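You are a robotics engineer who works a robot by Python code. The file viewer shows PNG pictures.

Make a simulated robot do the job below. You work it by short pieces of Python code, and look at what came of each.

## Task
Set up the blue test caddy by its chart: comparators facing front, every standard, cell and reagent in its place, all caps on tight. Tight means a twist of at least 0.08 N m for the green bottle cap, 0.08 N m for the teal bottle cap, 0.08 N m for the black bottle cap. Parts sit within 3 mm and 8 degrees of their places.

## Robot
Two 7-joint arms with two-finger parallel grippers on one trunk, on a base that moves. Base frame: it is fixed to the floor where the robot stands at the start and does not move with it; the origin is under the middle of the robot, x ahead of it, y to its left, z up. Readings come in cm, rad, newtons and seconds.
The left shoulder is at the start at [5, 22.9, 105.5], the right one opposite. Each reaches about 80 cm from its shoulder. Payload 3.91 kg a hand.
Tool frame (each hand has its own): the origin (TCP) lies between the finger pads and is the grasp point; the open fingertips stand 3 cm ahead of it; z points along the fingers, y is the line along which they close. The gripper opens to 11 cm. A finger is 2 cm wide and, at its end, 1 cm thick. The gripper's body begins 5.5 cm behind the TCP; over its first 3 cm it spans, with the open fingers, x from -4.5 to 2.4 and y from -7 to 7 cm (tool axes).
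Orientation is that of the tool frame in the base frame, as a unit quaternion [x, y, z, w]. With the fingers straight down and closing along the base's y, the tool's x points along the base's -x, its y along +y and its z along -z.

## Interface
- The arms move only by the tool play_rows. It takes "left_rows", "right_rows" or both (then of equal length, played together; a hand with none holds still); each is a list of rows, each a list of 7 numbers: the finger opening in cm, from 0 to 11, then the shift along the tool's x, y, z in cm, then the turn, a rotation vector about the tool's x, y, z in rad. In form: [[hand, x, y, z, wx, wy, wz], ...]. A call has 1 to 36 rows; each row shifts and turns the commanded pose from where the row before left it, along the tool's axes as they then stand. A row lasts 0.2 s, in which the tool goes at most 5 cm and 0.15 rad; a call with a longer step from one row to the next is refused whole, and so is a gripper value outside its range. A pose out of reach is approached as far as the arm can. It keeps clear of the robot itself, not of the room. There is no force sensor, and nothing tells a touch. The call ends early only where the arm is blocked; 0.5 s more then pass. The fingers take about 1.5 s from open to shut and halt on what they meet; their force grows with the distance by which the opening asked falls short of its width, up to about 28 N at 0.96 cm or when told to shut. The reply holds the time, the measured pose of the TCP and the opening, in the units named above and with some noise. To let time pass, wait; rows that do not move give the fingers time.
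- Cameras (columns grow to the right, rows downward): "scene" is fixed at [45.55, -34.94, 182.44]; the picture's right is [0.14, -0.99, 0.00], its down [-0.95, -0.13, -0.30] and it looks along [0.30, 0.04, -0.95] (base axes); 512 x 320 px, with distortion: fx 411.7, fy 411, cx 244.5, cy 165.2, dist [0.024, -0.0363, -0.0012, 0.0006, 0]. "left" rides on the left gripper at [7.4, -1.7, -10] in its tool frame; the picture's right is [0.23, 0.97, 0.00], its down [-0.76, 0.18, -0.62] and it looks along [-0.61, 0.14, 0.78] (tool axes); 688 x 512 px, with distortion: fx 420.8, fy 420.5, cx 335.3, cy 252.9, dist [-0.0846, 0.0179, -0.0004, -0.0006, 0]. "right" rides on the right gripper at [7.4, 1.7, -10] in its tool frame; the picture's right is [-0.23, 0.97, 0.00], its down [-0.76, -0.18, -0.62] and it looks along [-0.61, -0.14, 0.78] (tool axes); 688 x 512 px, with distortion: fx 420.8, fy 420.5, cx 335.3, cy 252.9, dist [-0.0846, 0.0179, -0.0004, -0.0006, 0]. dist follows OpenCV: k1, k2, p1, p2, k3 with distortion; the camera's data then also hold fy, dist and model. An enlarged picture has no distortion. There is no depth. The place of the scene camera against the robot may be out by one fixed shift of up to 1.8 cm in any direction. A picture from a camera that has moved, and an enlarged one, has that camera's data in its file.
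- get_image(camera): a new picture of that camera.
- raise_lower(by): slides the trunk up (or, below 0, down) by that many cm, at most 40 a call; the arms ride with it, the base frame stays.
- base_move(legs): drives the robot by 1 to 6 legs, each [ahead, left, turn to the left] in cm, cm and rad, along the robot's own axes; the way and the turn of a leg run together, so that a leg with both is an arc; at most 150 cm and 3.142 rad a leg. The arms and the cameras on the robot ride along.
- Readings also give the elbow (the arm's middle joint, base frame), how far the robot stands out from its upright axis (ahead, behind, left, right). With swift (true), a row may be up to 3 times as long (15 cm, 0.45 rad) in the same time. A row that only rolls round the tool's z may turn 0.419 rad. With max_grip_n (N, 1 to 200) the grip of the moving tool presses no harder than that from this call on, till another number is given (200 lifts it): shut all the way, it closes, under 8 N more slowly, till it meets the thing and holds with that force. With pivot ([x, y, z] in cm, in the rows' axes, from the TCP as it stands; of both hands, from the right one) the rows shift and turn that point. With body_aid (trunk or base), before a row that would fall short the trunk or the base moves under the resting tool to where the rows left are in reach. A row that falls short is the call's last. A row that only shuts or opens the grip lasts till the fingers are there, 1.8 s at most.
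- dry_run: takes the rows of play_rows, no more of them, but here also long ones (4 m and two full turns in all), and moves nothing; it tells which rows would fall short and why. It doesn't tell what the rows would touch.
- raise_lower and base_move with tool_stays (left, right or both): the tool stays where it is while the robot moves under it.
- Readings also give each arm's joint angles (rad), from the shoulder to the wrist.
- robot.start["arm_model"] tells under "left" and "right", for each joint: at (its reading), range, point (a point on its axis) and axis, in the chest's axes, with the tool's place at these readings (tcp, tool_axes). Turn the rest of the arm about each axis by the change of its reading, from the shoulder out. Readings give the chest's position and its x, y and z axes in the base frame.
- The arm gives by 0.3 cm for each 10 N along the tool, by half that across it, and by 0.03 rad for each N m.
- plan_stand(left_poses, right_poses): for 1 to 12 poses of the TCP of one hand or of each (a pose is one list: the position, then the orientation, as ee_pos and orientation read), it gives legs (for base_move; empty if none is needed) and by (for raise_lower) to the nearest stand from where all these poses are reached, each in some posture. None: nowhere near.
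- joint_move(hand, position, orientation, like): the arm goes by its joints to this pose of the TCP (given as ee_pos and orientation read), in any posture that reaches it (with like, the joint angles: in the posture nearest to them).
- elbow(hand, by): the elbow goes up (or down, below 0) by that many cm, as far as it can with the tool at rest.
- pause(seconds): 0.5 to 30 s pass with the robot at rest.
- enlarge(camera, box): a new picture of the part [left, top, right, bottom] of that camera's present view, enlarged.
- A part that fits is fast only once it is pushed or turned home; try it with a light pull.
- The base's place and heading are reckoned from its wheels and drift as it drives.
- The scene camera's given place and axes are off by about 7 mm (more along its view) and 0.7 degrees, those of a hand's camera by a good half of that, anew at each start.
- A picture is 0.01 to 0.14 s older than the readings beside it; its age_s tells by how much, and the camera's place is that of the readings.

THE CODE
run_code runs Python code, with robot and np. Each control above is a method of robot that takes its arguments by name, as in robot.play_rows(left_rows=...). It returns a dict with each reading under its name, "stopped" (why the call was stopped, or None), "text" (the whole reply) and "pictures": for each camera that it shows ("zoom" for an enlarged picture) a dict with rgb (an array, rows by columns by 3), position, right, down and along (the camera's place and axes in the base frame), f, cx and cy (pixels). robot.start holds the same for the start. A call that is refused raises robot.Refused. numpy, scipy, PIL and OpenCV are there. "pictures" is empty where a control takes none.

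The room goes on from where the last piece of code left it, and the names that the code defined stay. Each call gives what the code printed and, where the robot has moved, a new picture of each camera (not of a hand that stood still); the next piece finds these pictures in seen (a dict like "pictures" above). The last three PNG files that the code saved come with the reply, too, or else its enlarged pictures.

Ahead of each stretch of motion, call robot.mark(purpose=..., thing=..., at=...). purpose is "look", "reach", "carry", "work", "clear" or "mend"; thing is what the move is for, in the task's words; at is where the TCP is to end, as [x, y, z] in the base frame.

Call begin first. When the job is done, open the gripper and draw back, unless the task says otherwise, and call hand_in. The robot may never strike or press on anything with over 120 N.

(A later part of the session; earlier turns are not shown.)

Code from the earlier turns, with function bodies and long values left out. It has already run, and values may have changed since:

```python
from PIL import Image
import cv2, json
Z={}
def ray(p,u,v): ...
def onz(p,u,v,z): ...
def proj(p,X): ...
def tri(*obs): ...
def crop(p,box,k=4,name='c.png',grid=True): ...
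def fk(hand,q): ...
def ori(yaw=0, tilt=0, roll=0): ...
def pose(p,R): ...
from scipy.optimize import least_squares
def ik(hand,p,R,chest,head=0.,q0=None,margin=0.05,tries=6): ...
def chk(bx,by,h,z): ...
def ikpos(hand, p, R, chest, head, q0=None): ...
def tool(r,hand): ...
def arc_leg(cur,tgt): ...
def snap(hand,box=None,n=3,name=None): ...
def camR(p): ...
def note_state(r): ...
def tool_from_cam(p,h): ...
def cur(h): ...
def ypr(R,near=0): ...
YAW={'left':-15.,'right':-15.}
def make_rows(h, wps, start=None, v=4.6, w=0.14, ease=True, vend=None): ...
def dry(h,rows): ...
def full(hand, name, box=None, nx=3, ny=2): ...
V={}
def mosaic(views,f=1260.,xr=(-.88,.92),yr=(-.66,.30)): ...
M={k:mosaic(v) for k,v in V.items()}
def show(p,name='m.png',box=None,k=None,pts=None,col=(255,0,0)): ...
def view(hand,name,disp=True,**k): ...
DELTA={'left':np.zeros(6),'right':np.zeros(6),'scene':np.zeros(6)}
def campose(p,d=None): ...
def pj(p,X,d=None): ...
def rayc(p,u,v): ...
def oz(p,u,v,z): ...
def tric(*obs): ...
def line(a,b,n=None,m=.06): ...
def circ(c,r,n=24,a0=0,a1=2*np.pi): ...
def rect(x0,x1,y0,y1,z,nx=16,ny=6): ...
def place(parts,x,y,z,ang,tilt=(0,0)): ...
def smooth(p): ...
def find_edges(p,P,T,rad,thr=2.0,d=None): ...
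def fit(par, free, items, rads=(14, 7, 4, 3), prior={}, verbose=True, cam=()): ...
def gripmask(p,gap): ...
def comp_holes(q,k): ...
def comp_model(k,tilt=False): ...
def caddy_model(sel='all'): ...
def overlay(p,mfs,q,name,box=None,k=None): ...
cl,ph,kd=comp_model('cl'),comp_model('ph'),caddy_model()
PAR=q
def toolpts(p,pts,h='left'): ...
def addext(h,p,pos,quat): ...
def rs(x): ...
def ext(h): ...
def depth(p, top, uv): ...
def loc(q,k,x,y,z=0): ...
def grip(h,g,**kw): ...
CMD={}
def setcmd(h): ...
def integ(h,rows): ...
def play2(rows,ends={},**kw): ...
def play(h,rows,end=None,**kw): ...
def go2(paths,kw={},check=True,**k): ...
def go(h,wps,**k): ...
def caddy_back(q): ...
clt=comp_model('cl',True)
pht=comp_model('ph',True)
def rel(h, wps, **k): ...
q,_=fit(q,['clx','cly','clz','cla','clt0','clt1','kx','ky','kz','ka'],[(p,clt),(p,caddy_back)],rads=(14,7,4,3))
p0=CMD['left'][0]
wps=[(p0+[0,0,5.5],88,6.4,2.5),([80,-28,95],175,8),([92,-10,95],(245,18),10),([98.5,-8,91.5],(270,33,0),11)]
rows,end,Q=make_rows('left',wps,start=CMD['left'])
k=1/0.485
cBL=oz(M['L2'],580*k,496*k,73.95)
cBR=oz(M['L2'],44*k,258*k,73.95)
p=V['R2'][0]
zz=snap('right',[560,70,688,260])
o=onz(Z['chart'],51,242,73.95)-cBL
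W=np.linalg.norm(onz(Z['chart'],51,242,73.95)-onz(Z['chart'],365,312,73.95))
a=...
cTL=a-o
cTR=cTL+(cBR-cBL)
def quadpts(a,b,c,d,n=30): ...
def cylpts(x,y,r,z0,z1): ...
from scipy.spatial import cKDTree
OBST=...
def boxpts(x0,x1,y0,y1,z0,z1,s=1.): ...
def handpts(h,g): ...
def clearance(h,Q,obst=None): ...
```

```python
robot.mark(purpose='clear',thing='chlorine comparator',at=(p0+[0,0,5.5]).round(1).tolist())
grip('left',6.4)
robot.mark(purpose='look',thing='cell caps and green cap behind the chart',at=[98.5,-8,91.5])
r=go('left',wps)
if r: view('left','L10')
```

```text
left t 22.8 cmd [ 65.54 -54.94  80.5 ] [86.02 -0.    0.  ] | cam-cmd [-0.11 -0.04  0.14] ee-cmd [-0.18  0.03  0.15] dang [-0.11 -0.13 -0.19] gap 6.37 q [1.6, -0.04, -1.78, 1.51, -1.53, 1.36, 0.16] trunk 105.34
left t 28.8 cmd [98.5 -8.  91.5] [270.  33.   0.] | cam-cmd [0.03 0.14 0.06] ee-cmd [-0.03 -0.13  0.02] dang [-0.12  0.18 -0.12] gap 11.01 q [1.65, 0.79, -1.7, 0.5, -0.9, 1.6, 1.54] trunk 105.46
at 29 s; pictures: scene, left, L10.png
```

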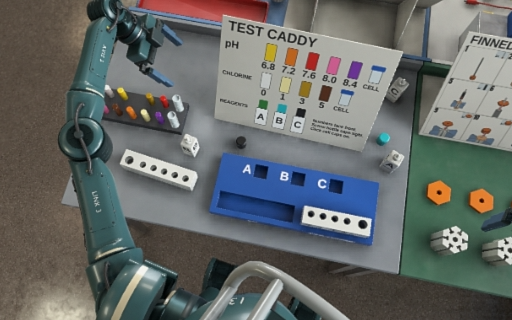

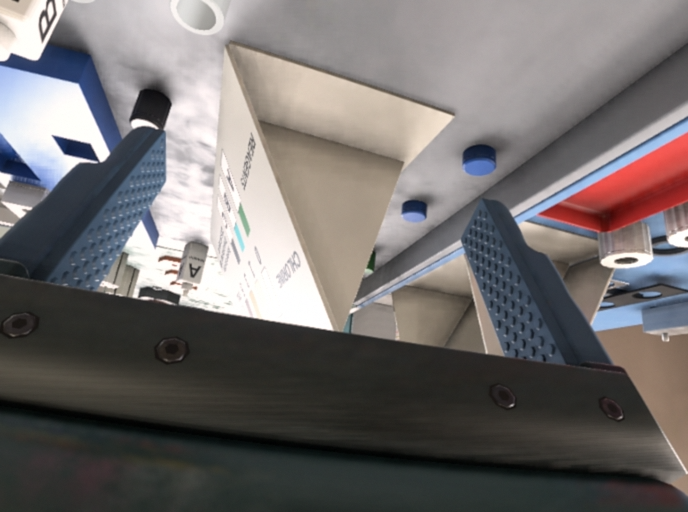

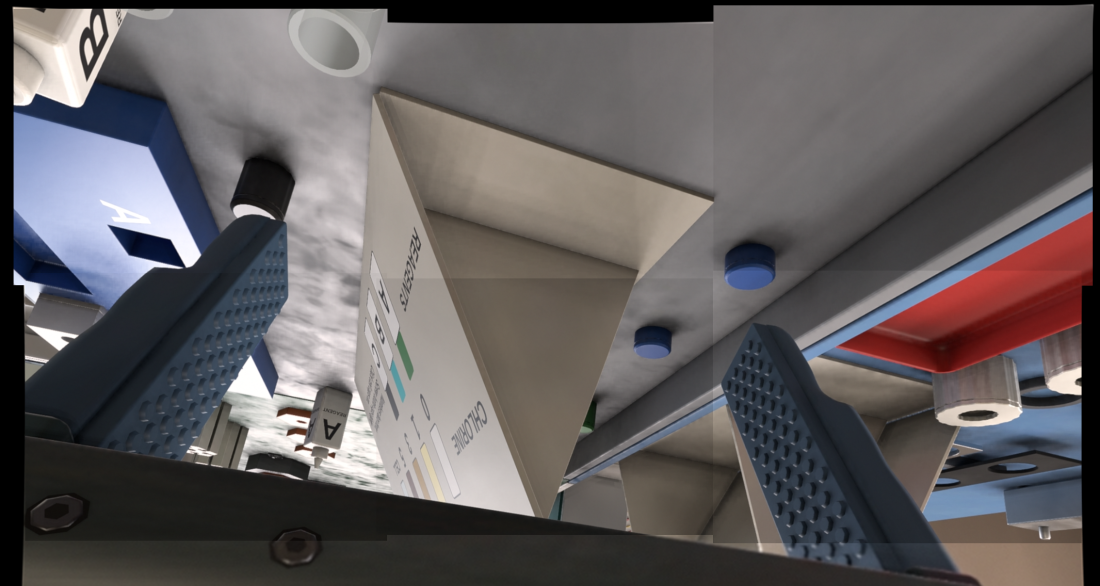

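```python
a=snap('left',[440,120,520,200],name='blue1');b=snap('left',[350,185,450,285],name='blue2')
p=M['L10'];k=1/0.485
for n,uv,z in [('blue1',(750,275),75),('blue2',(652,350),75),('green',(585,402),74),('foot corner',(714,199),74.2),('front',(379,89),74),('gusset back',(638,271),74.2),('gusset front',(427,210),74.2),('rim1',(1090,76),73.9),('rim2',(760,305),73.9),('rim3',(590,432),73.9)]:
    print(n,oz(p,uv[0]*k,uv[1]*k,z).round(1))
print(campose(p)[0])
```

```text
blue1 [113.4 -26.2  75. ]
blue2 [111.9 -38.8  75. ]
green [110.8 -56.2  74. ]
foot corner [108.7 -21.5  74.2]
front [ 91.3 -19.7  74. ]
gusset back [107.4 -29.6  74.2]
gusset front [ 93.7 -28.   74.2]
rim1 [118.8 -10.5  73.9]
rim2 [116.7 -30.9  73.9]
rim3 [114.2 -66.8  73.9]
[97.28723502  3.76179192 95.93646569]
at 29 s; pictures: 188_zoom.png, 189_zoom.png
```

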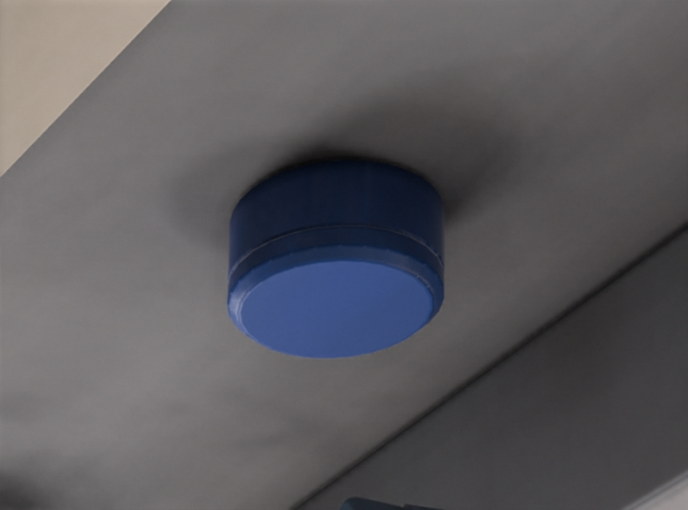

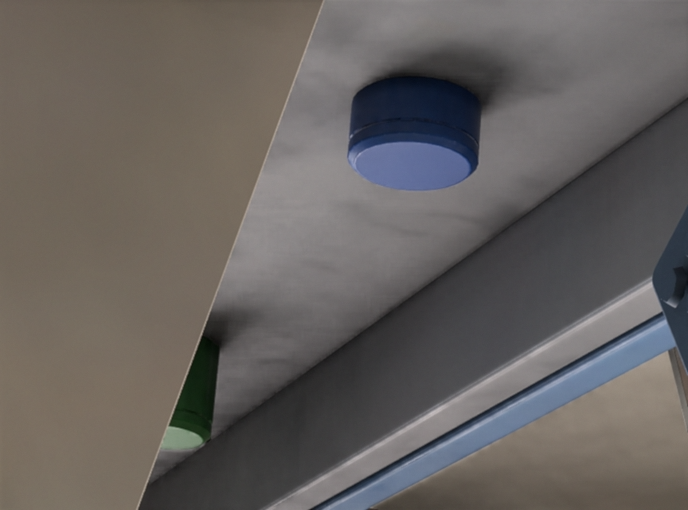

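```python
gp=np.array([73.6,-7.76,79.3]);ya=258.55
wps=[([85,-7,92.5],(262,10),8),(gp+[0,0,10],(ya,0),6.6,3.5),(gp+[0,0,6.5],(ya,0),6.4,2)]
rows,end,Q=make_rows('left',wps,start=CMD['left']);print(len(rows),clearance('left',Q))
robot.mark(purpose='reach',thing='pH comparator',at=gp.round(1).tolist())
r=go('left',wps)
if r:
    view('left','L11');gripmask(M['L11'],6.4)
    q,_=fit(PAR,['phx','phy','phz','pha'],[(M['L11'],ph)],rads=(24,14,7,4,3));overlay(M['L11'],[ph],q,'L11.png')
    print(tool_from_cam(M['L11'],'left')[0])
```

```text
10 {'chart': (10.1, 'finger', 1), 'B': (3.9, 'finger', 9), 'A': (54.4, 'body', 9), 'C': (57.5, 'finger', 0), 'rack': (6.4, 'finger', 0)}
left t 31.5 cmd [73.6  -7.76 85.8 ] [258.55   0.     0.  ] | cam-cmd [-0.08  0.37  0.  ] ee-cmd [ 0.05  0.22 -0.05] dang [0.06 0.25 0.43] gap 6.44 q [1.86, 1.51, -1.89, 2.12, -1.58, 1.52, 2.24] trunk 105.66
phx=73.429  phy=-7.490  phz=78.440  pha=78.629
n,med px [(150, 0.45)]
[73.52203705 -7.39146128 85.80433733]
at 32 s; pictures: scene, left, L11.png
```

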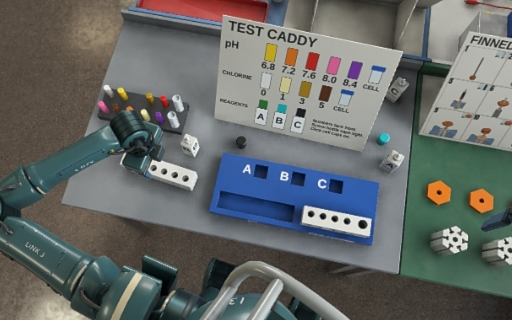

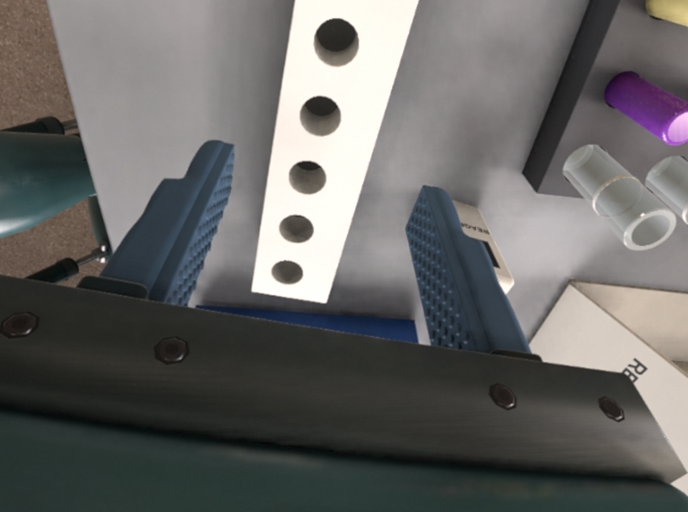

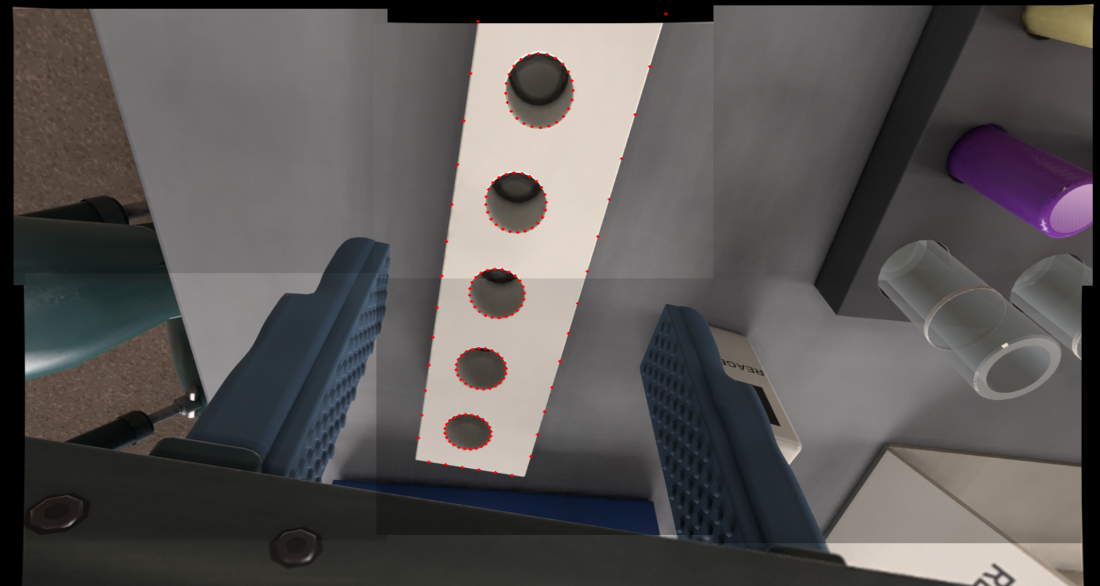

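```python
tp,tR=tool_from_cam(M['L11'],'left')
d=np.array([q['phx'],q['phy'],q['phz']+.85])-tp;print(d)
r=rel('left',[(d*[1,1,.3],0,6.4,1.4),(d,0,6.4,1.4)])
p,R=cur('left')
if abs(p[2]-CMD['left'][0][2])<.3:
    grip('left',0)
view('left','L12',disp=False);gripmask(M['L12'],4.4)
q.update(pht0=0,pht1=0)
q,_=fit(q,['phx','phy','phz','pha','pht0','pht1'],[(M['L12'],pht)],rads=(14,7,4,3));overlay(M['L12'],[pht],q,'a.png')
tp,tR=tool_from_cam(M['L12'],'left');print(tR.T@(np.array([q['phx'],q['phy'],q['phz']])-tp),ypr(tR,258))
```

```text
[-0.09343441 -0.09882589 -6.51386853]
left t 33.0 cmd [73.51 -7.86 79.29] [258.55   0.     0.  ] | cam-cmd [-0.1   0.05 -0.04] ee-cmd [ 0.13 -0.04 -0.1 ] dang [0.02 0.36 0.4 ] gap 6.44 q [1.71, 1.48, -1.97, 2.09, -1.69, 1.33, 2.26] trunk 105.66
left t 34.2 cmd [73.51 -7.86 79.29] [258.55   0.     0.  ] | cam-cmd [-0.09  0.05 -0.03] ee-cmd [ 0.13 -0.05 -0.09] dang [0.03 0.36 0.41] gap 4.41 q [1.71, 1.48, -1.97, 2.09, -1.69, 1.33, 2.26] trunk 105.66
phx=73.448  phy=-7.738  phz=78.470  pha=78.663  pht0=-0.225  pht1=0.517
n,med px [(75, 0.71)]
[0.08243405 0.01513265 0.7878781 ] [258.57989987   0.35794651   0.41499504]
at 34 s; pictures: scene, left, a.png
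```

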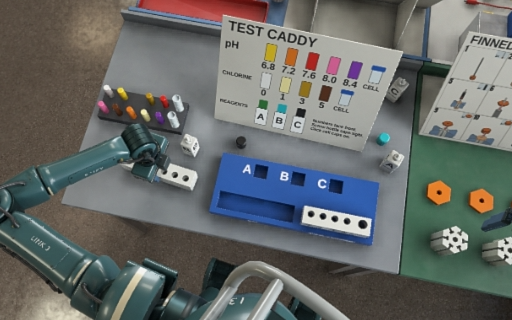

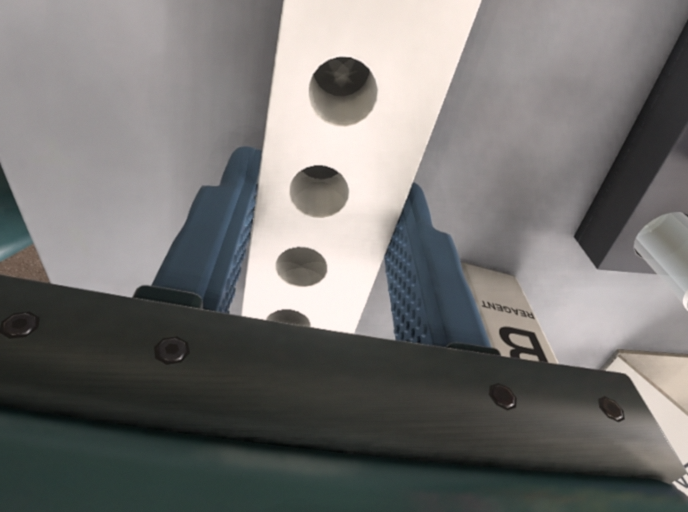

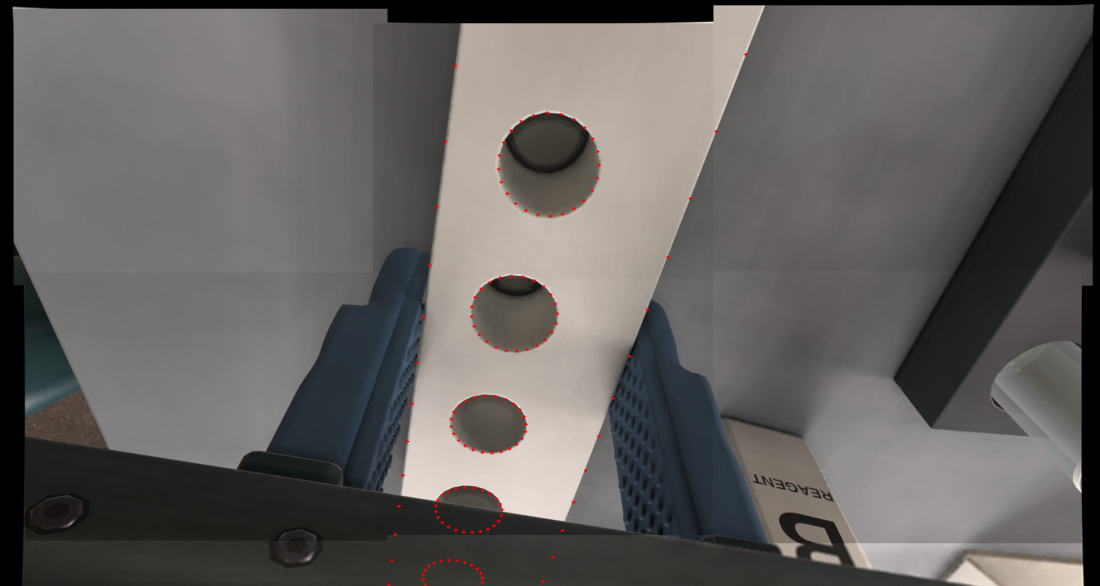

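```python
p0=CMD['left'][0];sp=np.array([67.08,-34.44,0])
robot.mark(purpose='carry',thing='pH comparator',at=[67.1,-34.4,80.6])
r=go('left',[(p0+[0,0,6],258.5,0,2),([72.5,-13,90.5],225,0),([68.5,-31,90],120,0),(sp+[0,0,87],85.6,0,2),(sp+[0,0,83.4],85.6,0,1.4)])
if r:
    view('left','L13',disp=False);gripmask(M['L13'],4.4);p=M['L13'];tp,tR=tool_from_cam(p,'left')
    c=tp+tR@[.08,.015,.79];q=dict(PAR);q.update(phx=c[0],phy=c[1],phz=c[2],pha=ypr(tR,86)[0]-180+.08,pht0=0,pht1=0)
    q,_=fit(q,['phx','phy','phz','pha','pht0','pht1','kx','ky','kz','ka'],[(p,pht),(p,caddy_back)],rads=(14,7,4,3))
    overlay(p,[pht,caddy_back],q,'a.png')
    bot=place([(np.array([[0,0,-4.62]]),np.zeros((1,3)))],q['phx'],q['phy'],q['phz'],q['pha'],(q['pht0'],q['pht1']))[0][0]
    print('bottom',bot.round(2),'slot',loc(q,'k',q['s1'],q['sy']).round(2),'dyaw',q['ka']-q['pha'])
```

```text
left t 40.5 cmd [ 67.08 -34.44  83.4 ] [85.6 -0.   0. ] | cam-cmd [-0.13 -0.12  0.13] ee-cmd [-0.12  0.05  0.07] dang [-0.16 -0.13 -0.07] gap 4.41 q [1.71, 0.64, -1.83, 2.15, -1.57, 1.36, 0.1] trunk 105.39
phx=66.932  phy=-34.639  phz=82.704  pha=-94.652  pht0=0.655  pht1=-0.488  kx=70.842  ky=-44.360  kz=76.914  ka=-94.477
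n,med px [(81, 0.35), (59, 0.37)]
bottom [ 66.98 -34.68  78.08] slot [ 67.04 -34.53  76.91] dyaw 0.1750357198883421
at 40 s; pictures: scene, left, a.png
```

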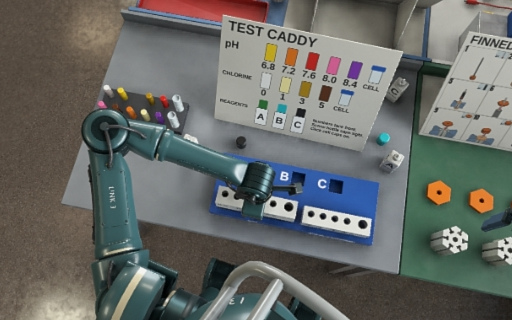

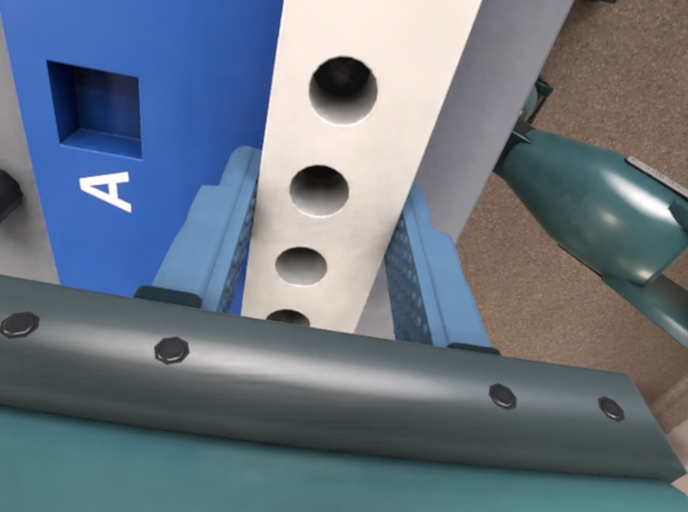

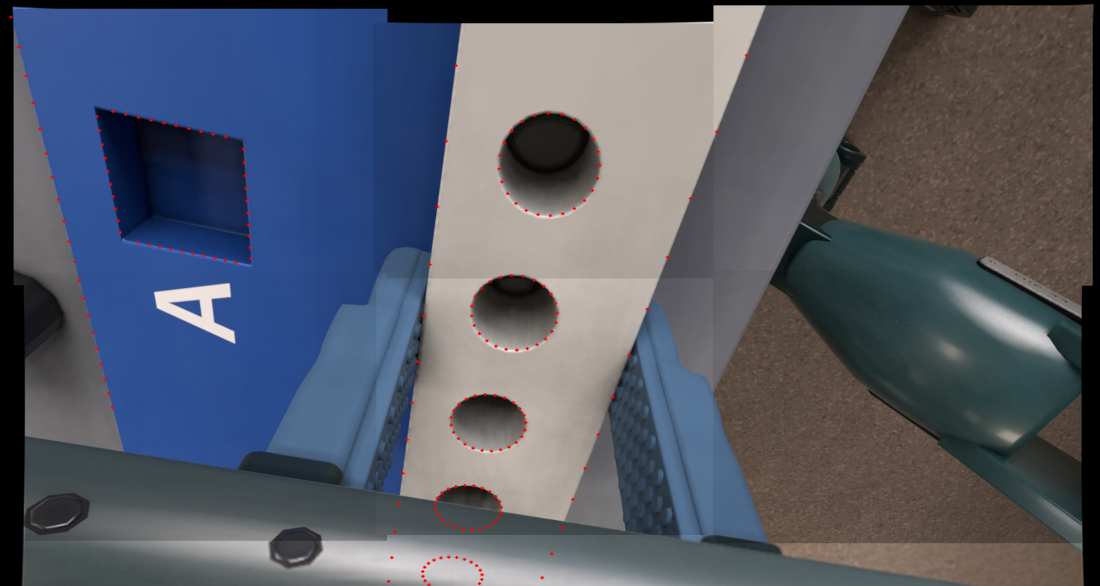

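```python
r=rel('left',[([.07,.13,-.7],.15,0,.8),([.07,.13,-2.87],.15,0,.8)])
view('left','L14',disp=False);gripmask(M['L14'],4.4);p=M['L14']
q.update(phz=q['phz']-2.8,phx=q['phx']+.07,phy=q['phy']+.13)
q,_=fit(q,['phx','phy','phz','pha','pht0','pht1','kx','ky','kz','ka'],[(p,pht),(p,caddy_back)],rads=(14,7,4,3))
print('top above caddy',q['phz']-q['kz'],'slot',loc(q,'k',q['s1'],q['sy']).round(2))
overlay(p,[pht,caddy_back],q,'a.png')
```

```text
left t 41.8 cmd [ 67.15 -34.31  80.53] [85.75 -0.   -0.  ] | cam-cmd [-0.07  0.06  0.12] ee-cmd [-0.09 -0.11  0.09] dang [-0.11 -0.01  0.03] gap 4.41 q [1.68, 0.63, -1.88, 2.13, -1.63, 1.31, 0.11] trunk 105.3
phx=67.058  phy=-34.330  phz=79.826  pha=-94.455  pht0=0.418  pht1=-0.341  kx=70.820  ky=-44.276  kz=77.008  ka=-94.311
n,med px [(81, 0.32), (43, 0.35)]
top above caddy 2.817890951099045 slot [ 66.99 -34.46  77.01]
at 42 s; pictures: scene, left, a.png
```

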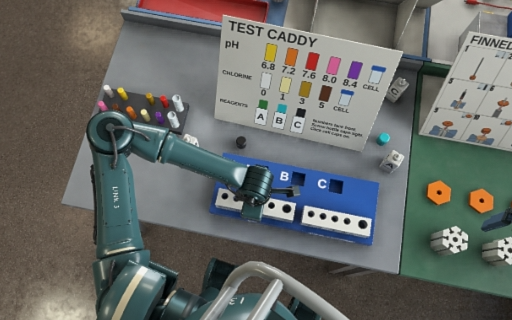

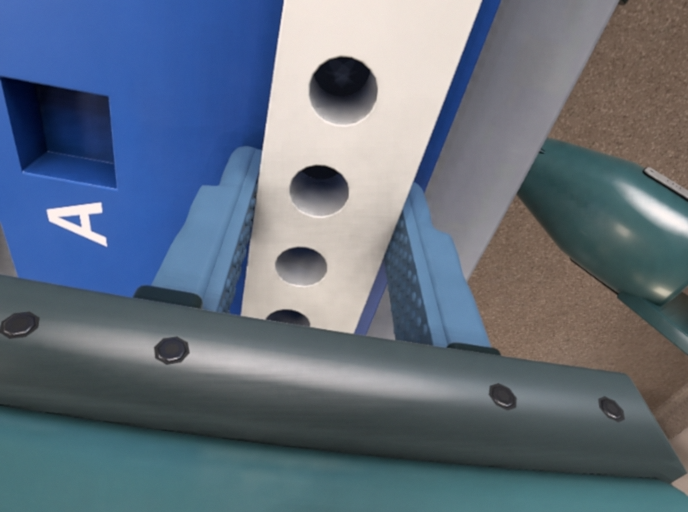

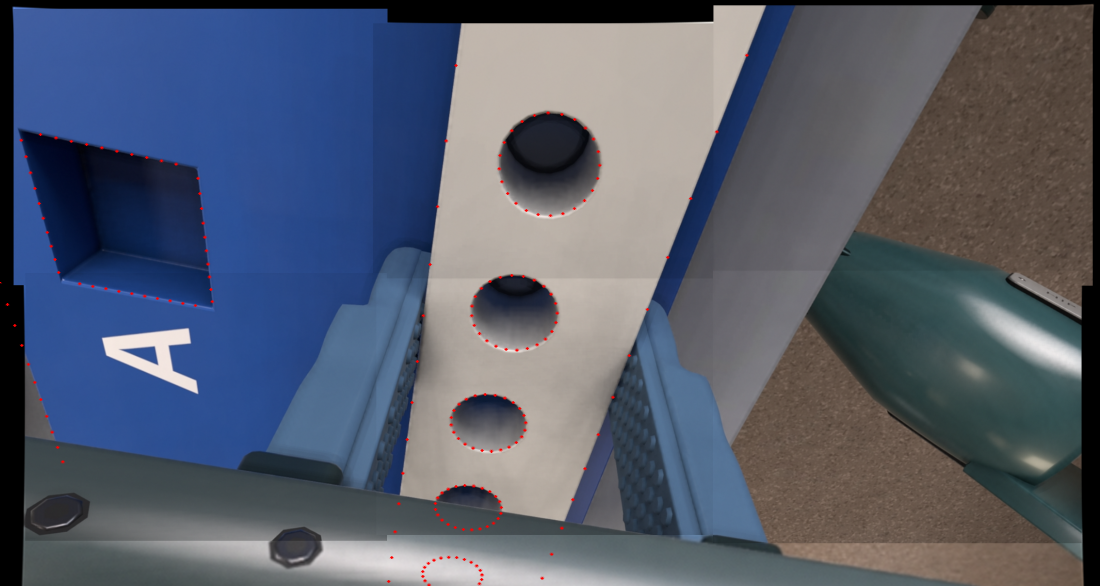

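```python
PAR.update({k:q[k] for k in('phx','phy','phz','pha')})
k=1/0.485;Z['L_rack']['hand']='left';lr=Z['L_rack']
print('cell1 top',tric((M['L11'],1017*k,367*k),(lr,627,337),(M['L10'],330*k,45*k)))
print('rack top corner',tric((M['L11'],838*k,314*k),(lr,504,232)),'foot',tric((M['L11'],815*k,285*k),(lr,473,215)))
print('B tip',tric((lr,577,167),(M['L2'],713*k,516*k)))
rk=Z['rack']
tops=dict(white=(102,62),yellow=(151.5,71),ochre=(251,89.5),red=(302,99),cell2=(349,100),pink=(83,120),brown=(133,129),orange=(183,138),cream=(234,147),purple=(285,157),cell1=(332,160))
print('red top',tric((lr,628,446),(rk,302,99)),tric((lr,627,337),(rk,332,160)),tric((lr,556,461),(rk,349,100)))
for n,uv in tops.items(): print(n,oz(rk,*uv,80.5).round(2))
```

```text
cell1 top (array([ 89.401, -10.098,  80.851]), [0.831, 2.218, 2.614])
rack top corner (array([ 85.301, -11.29 ,  75.862]), [0.033, 0.033]) foot (array([ 85.27 , -11.292,  73.567]), [0.043, 0.043])
B tip (array([ 81.168, -14.98 ,  83.077]), [0.162, 0.162])
red top (array([92.842, -5.829, 80.501]), [0.248, 0.248]) (array([87.492, -9.517, 82.092]), [0.23, 0.23]) (array([92.529, -9.812, 82.085]), [0.234, 0.234])
white [94.08 10.15 80.5 ]
yellow [93.85  6.18 80.5 ]
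ochre [93.36 -1.78 80.5 ]
red [93.11 -5.83 80.5 ]
cell2 [93.53 -9.43 80.5 ]
pink [89.05 10.42 80.5 ]
brown [88.84  6.46 80.5 ]
orange [88.63  2.51 80.5 ]
cream [88.44 -1.5  80.5 ]
purple [88.16 -5.51 80.5 ]
cell1 [88.41 -9.09 80.5 ]
at 42 s; pictures: none, as the robot has not moved
```

```python
TOPS={n:oz(rk,*uv,82.1 if 'cell' in n else 80.5)+[-.35,0.05,0] for n,uv in tops.items()}
p0=CMD['left'][0];t=TOPS['yellow']
robot.mark(purpose='clear',thing='pH comparator',at=(p0+[0,0,5]).round(1).tolist())
grip('left',6.0)
robot.mark(purpose='reach',thing='yellow pH 6.8 standard',at=[round(t[0],1),round(t[1],1),81.2])
r=go('left',[(p0+[0,0,5],86,6,2.5),([76,-24,90],86.5,5),([t[0]-2,t[1]-5,89.5],87,3.6),([t[0],t[1],86],87,3.4,2.5)])
if r: view('left','L15');gripmask(M['L15'],3.4)
```

```text
left t 42.4 cmd [ 67.15 -34.31  80.53] [85.75 -0.   -0.  ] | cam-cmd [-0.07  0.06  0.12] ee-cmd [-0.09 -0.12  0.09] dang [-0.13  0.05  0.01] gap 5.97 q [1.68, 0.63, -1.88, 2.13, -1.63, 1.31, 0.11] trunk 105.3
left t 46.0 cmd [93.5   6.23 86.  ] [87. -0.  0.] | cam-cmd [-0.23  0.15 -0.12] ee-cmd [-0.32  0.09 -0.15] dang [-0.29 -0.32 -0.  ] gap 3.44 q [1.66, 1.09, -1.78, 0.92, -1.46, 1.5, -1.55] trunk 105.56
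at 46 s; pictures: scene, left, L15.png
```

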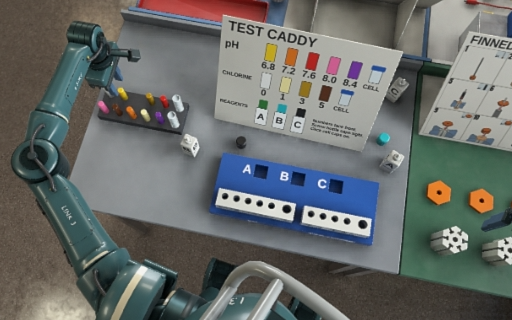

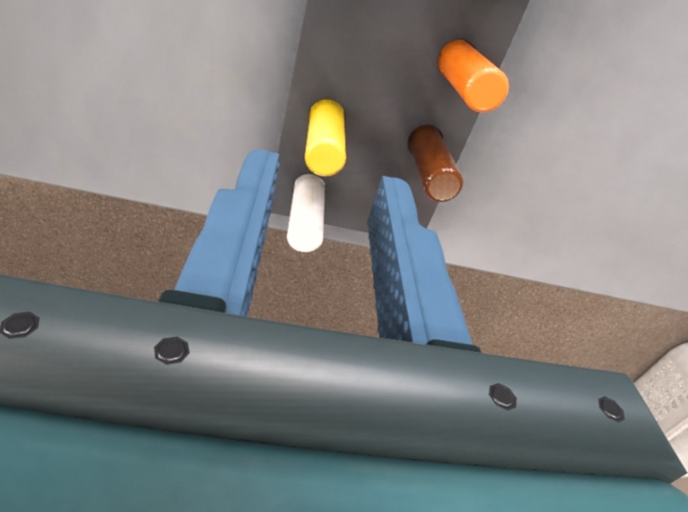

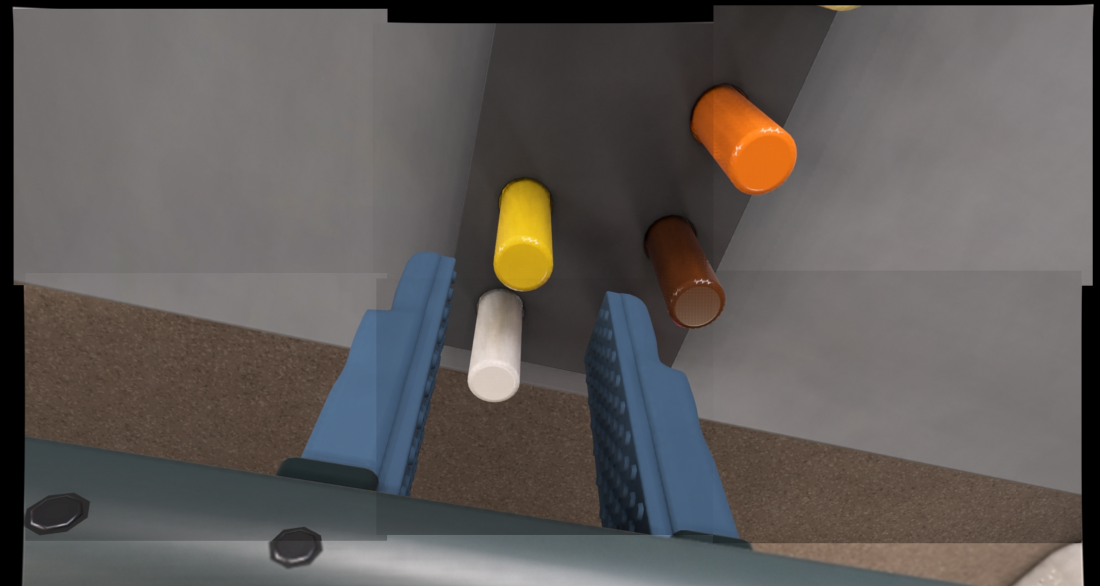

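```python
a=snap('left',[270,90,390,180],name='ytube');b=snap('left',[415,30,535,120],name='otube')
Image.fromarray(snap('scene',[205,175,385,250])['rgb']).save('s.png')
Image.fromarray(np.hstack([a['rgb'][:,150:550],b['rgb'][:,100:600]])).save('a.png')
p=M['L15'];k=1/0.485
for n,uv in dict(yellow=(522.5,267),orange=(762,162),brown=(701,306),white=(493,384)).items():
    print(n,oz(p,uv[0]*k,uv[1]*k,80.4).round(2),tric((p,uv[0]*k,uv[1]*k),(rk,*tops[n])))
print(tool_from_cam(p,'left')[0])
```

```text
yellow [93.34  6.41 80.4 ] (array([93.393,  5.829, 81.503]), [0.055, 0.055])
orange [87.95  2.66 80.4 ] (array([88.314,  2.348, 81.246]), [0.11, 0.11])
brown [88.11  6.75 80.4 ] (array([88.491,  6.183, 81.372]), [0.075, 0.075])
white [93.65 10.51 80.4 ] (array([93.677,  9.786, 81.359]), [0.013, 0.013])
[93.27245952  6.37649737 85.87941103]
at 46 s; pictures: s.png, a.png
```

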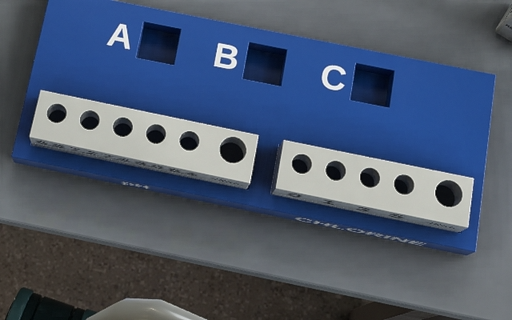

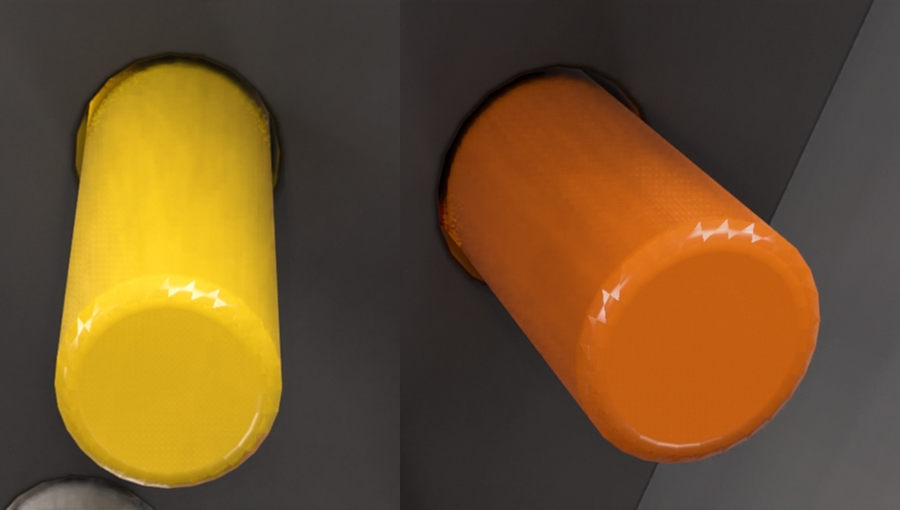

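```python
def tube_sil(p,top,axis,r,b,s0,s1,L=None,topend=True,n=14,skip=None):
    # outline of a round-edged cylinder seen from view p; sides from s0 to s1 below the top; bottom arc if L
    o=campose(p)[0];a=np.array(axis,float);a/=np.linalg.norm(a);top=np.array(top,float)
    v=top-o;vp=v-a*(v@a);dist=np.linalg.norm(vp);e1=vp/dist;e2=np.cross(a,e1);P=[];T=[]
    ph=np.arccos(-min(r/dist,.99))
    for sg in(1,-1):
        e=e1*np.cos(ph)+sg*e2*np.sin(ph)
        for s in np.linspace(s0,s1,n): P.append(top-a*s+r*e);T.append(a)
    def arc(c,phis):
        for f in phis:
            e=e1*np.cos(f)+e2*np.sin(f);X=c+(r-b)*e
            for _ in range(2):
                v=X-o;psi=np.arctan2(v@e,-(v@a));X=c+(r-b)*e+b*(np.cos(psi)*e+np.sin(psi)*a)
            P.append(X);T.append(np.cross(a,e))
    if topend: arc(top-a*b,np.linspace(-1.4,1.4,16))
    if L: arc(top-a*(L-b),np.pi+np.linspace(-1.3,1.3,16))
    return np.array(P),np.array(T)
def rack_tube(p,n,kind='t',hole=True):
    def mf(q):
        top=[q[n+'x'],q[n+'y'],q['z'+kind]];P,T=tube_sil(p,top,[0,0,1],q['r'+kind],q['b'+kind],.3,q['z'+kind]-q['zr']-.6)
        if not hole: return P,T
        o=campose(p)[0];f=np.arctan2(o[1]-top[1],o[0]-top[0])
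        P2,T2=circ([top[0],top[1],q['zr']],q['r'+kind],10,f-1.0,f+1.2)
        return np.vstack([P,P2]),np.vstack([T,T2])
    return mf
q=dict(PAR);q.update(zt=80.85,rt=.75,bt=.15,zr=75.9)
for n,uv in dict(yellow=(522.5,267),orange=(762,162),brown=(701,306),white=(493,384)).items():
    c=oz(p,uv[0]*k,uv[1]*k,80.85);q[n+'x'],q[n+'y']=c[:2]
ns=['yellow','orange','brown','white']
p['mask'][:]=0;p['mask'][int(p['cy']+.2*p['f']):]=1
its=[(p,rack_tube(p,n)) for n in ns]
q,_=fit(q,[n+c for n in ns for c in 'xy']+['rt','zr'],its,rads=(14,7,4,3))
overlay(p,[m for _,m in its],q,'a.png',[850,100,1750,900])
for a_,b_ in(('yellow','white'),('orange','brown'),('yellow','brown')): print(np.hypot(q[a_+'x']-q[b_+'x'],q[a_+'y']-q[b_+'y']))
```

```text
yellowx=93.360  yellowy=6.180  orangex=88.081  orangey=2.572  brownx=88.441  browny=6.477  whitex=93.669  whitey=10.157  rt=0.797  zr=76.323
n,med px [(54, 0.2), (54, 0.21), (52, 0.72), (50, 0.27)]
3.988407660191192
3.9218737764039946
4.927883268128873
at 46 s; pictures: a.png
```

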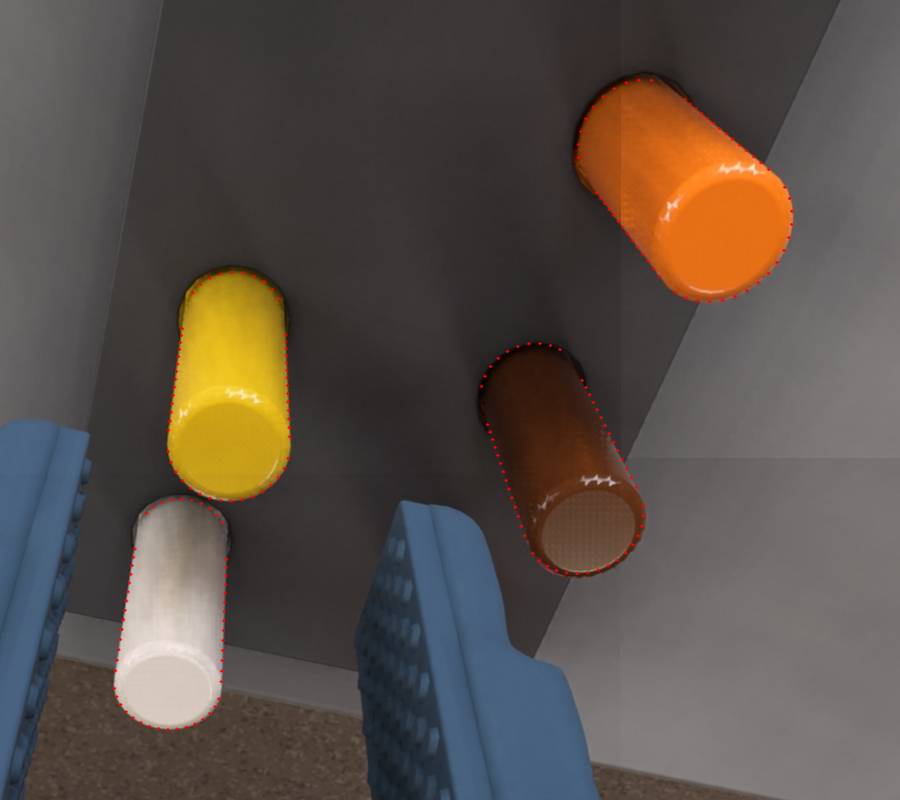

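```python
PAR.update(zt=80.75,rt=.80,bt=.15,zr=76.15,Lt=6.2)
def hole(q,k,i):
    return loc(q,k,comp_holes(q,k)[1][i],q['hy'])
def pick_tube(d,gopen,label,gn=15):
    p0=CMD['left'][0]
    robot.mark(purpose='reach',thing=label,at=(p0+d).round(1).tolist())
    r=rel('left',[(d*[1,1,.3],0,gopen,1.5),(d,0,gopen,1.5)])
    p,R=cur('left')
    if abs(p[2]-CMD['left'][0][2])>.4: print('not down');return None
    return grip('left',0,kw=None) if False else play('left',[[0,0,0,0,0,0,0]],max_grip_n=gn)
def carry_tube(target,zh,label,yaw=86,zc=92):
    p0=CMD['left'][0];tg=np.array([target[0],target[1],zh])
    robot.mark(purpose='carry',thing=label,at=[round(tg[0],1),round(tg[1],1),round(zh-3.3,1)])
    d=(tg-p0)*[1,1,0];u=d/np.linalg.norm(d);zc=max(zc,zh+3)
    up=p0*[1,1,0]
    return go('left',[(p0+[0,0,3.5],87,0,2),(up+u*.5+[0,0,zc-2.5],87,0,3.5),(up+u*7+[0,0,zc],87,0),(tg*[1,1,0]-u*6+[0,0,zc],yaw,0),(tg+[0,0,1.5],yaw,0,3),(tg,yaw,0,1.5)])
tp,tR=tool_from_cam(M['L15'],'left')
d=np.array([93.36,6.22,81.65])-tp;print(d)
r=pick_tube(d,3.4,'yellow pH 6.8 standard')
if r and 1.2<r['left_finger_gap']<1.8:
    r=carry_tube(hole(PAR,'ph',0)+[.08,0,0],88.3,'yellow pH 6.8 standard')
view('left','L16');
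```

```text
[ 0.08754048 -0.15649737 -4.22941103]
left t 47.3 cmd [93.59  6.07 81.77] [87. -0.  0.] | cam-cmd [0.   0.14 0.01] ee-cmd [-0.02  0.07 -0.07] dang [-0.22 -0.09  0.02] gap 3.44 q [1.63, 1.07, -1.87, 0.89, -1.39, 1.4, -1.56] trunk 105.29
left t 48.5 cmd [93.59  6.07 81.77] [87. -0.  0.] | cam-cmd [-0.03  0.16 -0.  ] ee-cmd [-0.04  0.09 -0.07] dang [-0.19 -0.1   0.06] gap 1.5 q [1.63, 1.07, -1.87, 0.89, -1.39, 1.4, -1.56] trunk 105.29
left t 51.9 cmd [ 68.15 -26.41  88.3 ] [86. -0.  0.] | cam-cmd [-0.06  0.05  0.02] ee-cmd [-0.06  0.09  0.08] dang [-0.11  0.03 -0.39] gap 1.5 q [1.85, 0.95, -1.81, 2.27, -1.46, 1.46, -0.09] trunk 105.33
at 52 s; pictures: scene, left, L16.png
```

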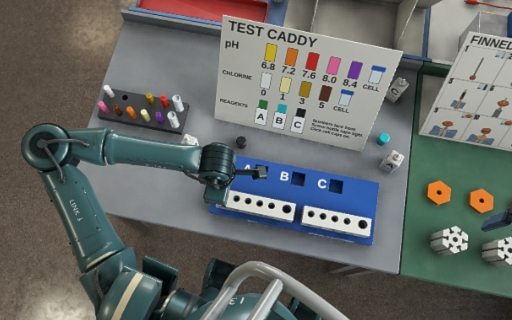

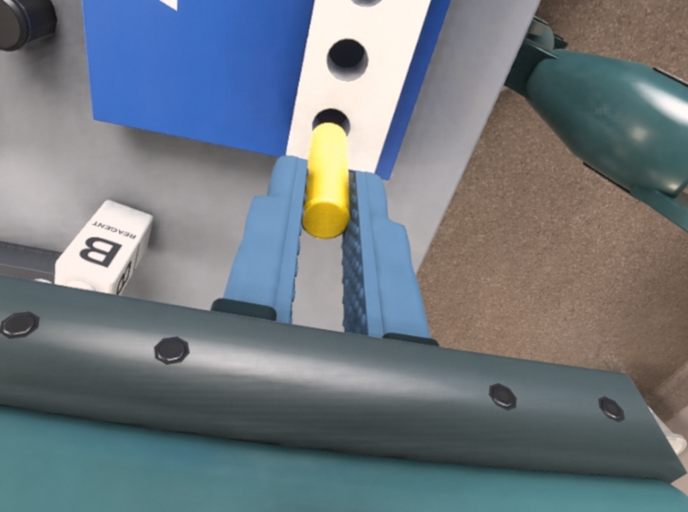

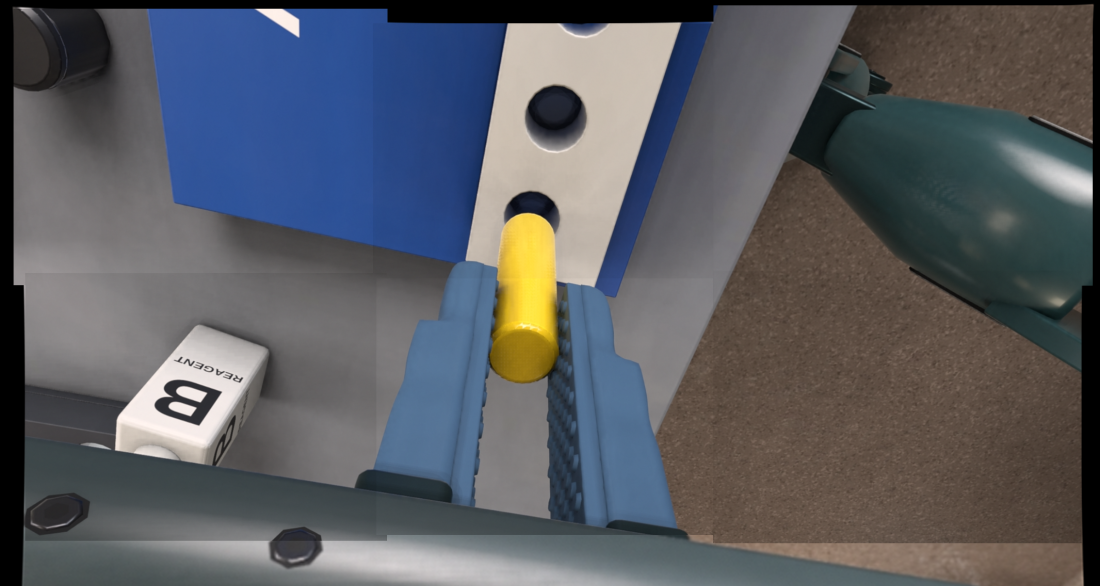

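```python
def held_tube(p,kind='t'):
    tp,tR=tool_from_cam(p,p['hand'])
    def geom(q):
        top=tp+tR@np.array([q['ux'],q['uy'],q['uz']]);a=tR@np.array([np.tan(np.radians(q['ua'])),np.tan(np.radians(q['ub'])),-1]);return top,a/np.linalg.norm(a)
    def mf(q):
        top,a=geom(q);return tube_sil(p,top,a,q['r'+kind],q['b'+kind],.3,q['L'+kind]-.3,L=q['L'+kind],n=20)
    mf.geom=geom;return mf
def fingermask(p,gap):
    h=p['hand'];tp,tR=tool_from_cam(p,h);m=np.zeros(p['rgb'].shape[:2],'u1')
    def hull(pts):
        uv=pj(p,tp+np.array(pts)@tR.T);cv2.fillConvexPoly(m,cv2.convexHull(uv.astype('f4')).astype(int),1)
    for s in(1,-1):
        hull([[x,s*(gap/2+y),z] for x in(-1.05,1.05) for y,z in((0,3.05),(1.05,3.05),(0,-5),(1.1,-5))])
        hull([[x,s*(gap/2+y),z] for x in(-1.15,1.15) for y,z in((.3,1.6),(1.55,1.6),(.3,-5),(1.7,-5))])
    hull([[x,y,z] for x in(-4.5,2.4) for y in(-7,7) for z in(-5.45,-7)])
    m[int(p['cy']+.2*p['f']):]=1
    return cv2.dilate(m,np.ones((9,9),'u1'))
def cylmask(p,top,a,r,L):
    e1=np.cross(a,[1,0,0]);e1/=np.linalg.norm(e1);e2=np.cross(a,e1)
    pts=[np.array(top)-np.array(a)*s+r*(e1*np.cos(t)+e2*np.sin(t)) for s in(0,L) for t in np.linspace(0,6.28,20)]
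    m=np.zeros(p['rgb'].shape[:2],'u1');cv2.fillConvexPoly(m,cv2.convexHull(pj(p,pts).astype('f4')).astype(int),1);return cv2.dilate(m,np.ones((9,9),'u1'))
PLACED=[]
def measure_insert(name,kk,i,uz,kind='t',freeL=False,disp=True,gap=1.5):
    p=M[name];p.pop('mask',None);pt=dict(p);smooth(p);pt['sm']=p['sm'];ht=held_tube(p,kind)
    q=dict(PAR);q.update(ux=0,uy=0,uz=uz,ua=0,ub=0)
    q,_=fit(q,['ux','uy','uz','ua','ub']+(['L'+kind] if freeL else []),[(pt,ht)],rads=(16,8,4,3),prior=dict(uz=(uz,.03),ua=(0,.4),ub=(0,.5),uy=(0,.1)))
    top,a=ht.geom(q);m=fingermask(p,gap)|cylmask(p,top,a,q['r'+kind],q['L'+kind])
    for c,kd_ in PLACED: m|=cylmask(p,c+[0,0,q['L'+kd_]-2.6],[0,0,1.],q['r'+kd_]+.15,q['L'+kd_]-2.6)
    p['mask']=m;cm=comp_model(kk)
    q,_=fit(q,[kk+c for c in 'xyza'],[(p,cm)],rads=(16,8,4,3),prior={kk+'a':(PAR[kk+'a'],.3),kk+'z':(PAR[kk+'z'],.1)})
    bot=top-a*q['L'+kind];h=hole(q,kk,i);print('bottom',bot.round(2),'hole',h.round(2),'d',(h-bot).round(2),'lean',np.degrees(a[:2]).round(2))
    if disp: show(p,'a.png',[700,0,1600,900],.7,[(pj(p,ht(q)[0]),(255,0,0)),(pj(p,cm(q)[0]),(0,255,0))])
    return q,h-bot,a
PAR.update(phz=79.8,clz=79.8,pha=-94.4,cla=-94.4)
q,d,a=measure_insert('L16','ph',0,1.0,freeL=True)
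```

```text
ux=-0.270  uy=0.078  uz=1.365  ua=-2.198  ub=0.328  Lt=6.145
n,med px [(71, 0.29)]
phx=66.979  phy=-34.375  phz=79.730  pha=-94.695
n,med px [(57, 0.29)]
bottom [ 68.1  -26.32  80.82] hole [ 68.03 -26.46  79.73] d [-0.07 -0.14 -1.09] lean [-0.56  2.21]
at 52 s; pictures: a.png
```

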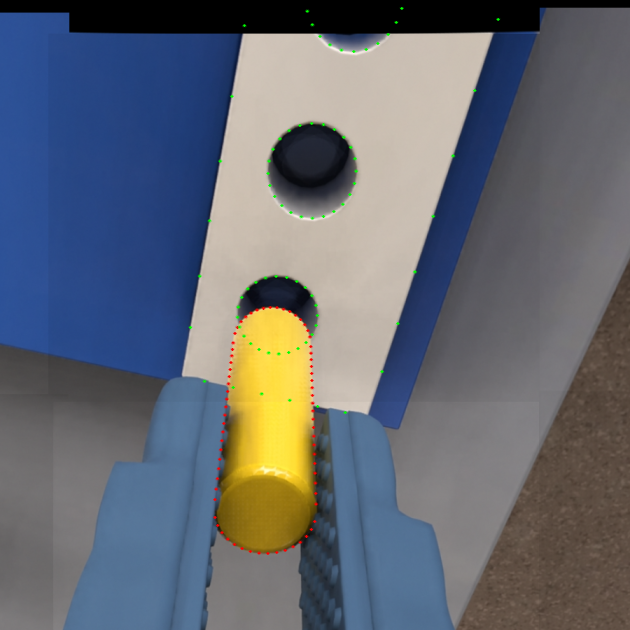

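```python
z=snap('left',[270,100,385,250],name='held');ht=held_tube(z)
q1=dict(q);q1.update(ux=0,uy=0.02,uz=.96,ua=0,ub=0,Lt=6.0)
show(z,'a.png',[180,0,520,510],2,[(pj(z,ht(q1)[0]),(255,0,0)),(pj(z,ht(q)[0]),(0,255,0))])
```

```text
at 52 s; pictures: a.png
```

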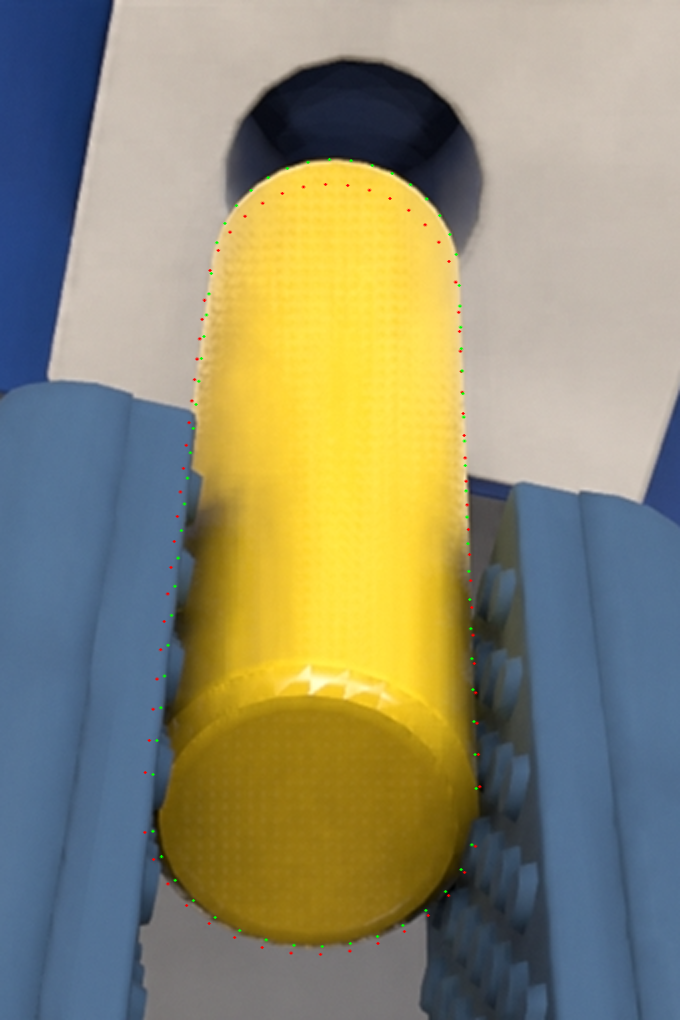

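```python
_fit=fit
import inspect
def fit(par,free,items,rads=(14,7,4,3),prior={},verbose=True,cam=()):
    par=dict(par);names=list(free)
    x=np.r_[[par[k] for k in names],np.concatenate([DELTA[h] for h in cam]) if cam else []]
    def unpack(x):
        q=dict(par);q.update(zip(names,x[:len(names)]));D=dict(DELTA)
        for j,h in enumerate(cam): D[h]=x[len(names)+6*j:len(names)+6*j+6]
        return q,D
    for rad in rads:
        q,D=unpack(x);E=[find_edges(p,*mf(q),rad,d=D[p.get('hand','scene')]) for p,mf in items]
        def res(x,parts=False):
            q,D=unpack(x);out=[]
            for (p,mf),(e,n,ok) in zip(items,E):
                out.append(((pj(p,mf(q)[0],D[p.get('hand','scene')])-e)*n).sum(1)[ok])
            if parts: return out
            pr=[(q[k]-m)/sg for k,(m,sg) in prior.items()]
            for h in cam: pr+=list(D[h]/np.array([.3,.3,.4,.007,.007,.007])*(.5 if h=='scene' else 1))
            out.append(np.repeat(np.array(pr)/10,100))
            return np.concatenate(out)
        r=least_squares(res,x,loss='soft_l1' if rad>5 else 'cauchy',f_scale=max(.7,rad/5),x_scale='jac');x=r.x
    q,D=unpack(x)
    if verbose:
        print('  '.join(f'{k}={q[k]:.3f}' for k in names),'| n,px',[(len(o),round(float(np.median(np.abs(o))),2)) for o in res(x,True) if len(o)])
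        for h in cam: print(h,D[h][:3].round(3),np.degrees(D[h][3:]).round(3))
    return q,D
def held_tube(p,kind='t'):
    tp,tR=tool_from_cam(p,p['hand'])
    def geom(q):
        top=tp+tR@np.array([q['ux'],q['uy'],q['uz']]);a=tR@np.array([np.tan(np.radians(q['ua'])),np.tan(np.radians(q['ub'])),-1]);return top,a/np.linalg.norm(a)
    def mf(q):
        top,a=geom(q);P,T=tube_sil(p,top,a,q['r'+kind],q['b'+kind],2.6,q['L'+kind]-.3,L=q['L'+kind],n=14)
        k=np.r_[0:28,31:41,44:60];return P[k],T[k]
    mf.geom=geom;return mf
q1=dict(q);q1.update(ux=0,uy=0.02,uz=.96,ua=0,ub=0,Lt=6.5)
for uz in(.8,.96,1.1):
    q2,_=fit(q1,['ux','uy','uz','ua','ub','Lt','rt'],[(z,held_tube(z))],rads=(12,6,4),prior=dict(uz=(uz,.003),ua=(0,.03)))
PAR['Lt']=6.5
q,d,a=measure_insert('L16','ph',0,1.0)
```

```text
ux=0.135  uy=0.006  uz=0.800  ua=-0.001  ub=-0.125  Lt=6.297  rt=0.773 | n,px [(54, 0.32)]
ux=0.030  uy=0.025  uz=0.960  ua=-0.001  ub=-0.116  Lt=6.386  rt=0.784 | n,px [(54, 0.33)]
ux=-0.062  uy=0.044  uz=1.100  ua=-0.001  ub=-0.085  Lt=6.464  rt=0.794 | n,px [(53, 0.32)]
ux=0.008  uy=0.018  uz=1.018  ua=0.567  ub=-0.235 | n,px [(51, 0.22)]
phx=66.981  phy=-34.376  phz=79.733  pha=-94.675 | n,px [(57, 0.3)]
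bottom [ 68.1 -26.3  80.8] hole [ 68.03 -26.46  79.73] d [-0.07 -0.16 -1.07] lean [-0.19 -0.58]
at 52 s; pictures: a.png
```

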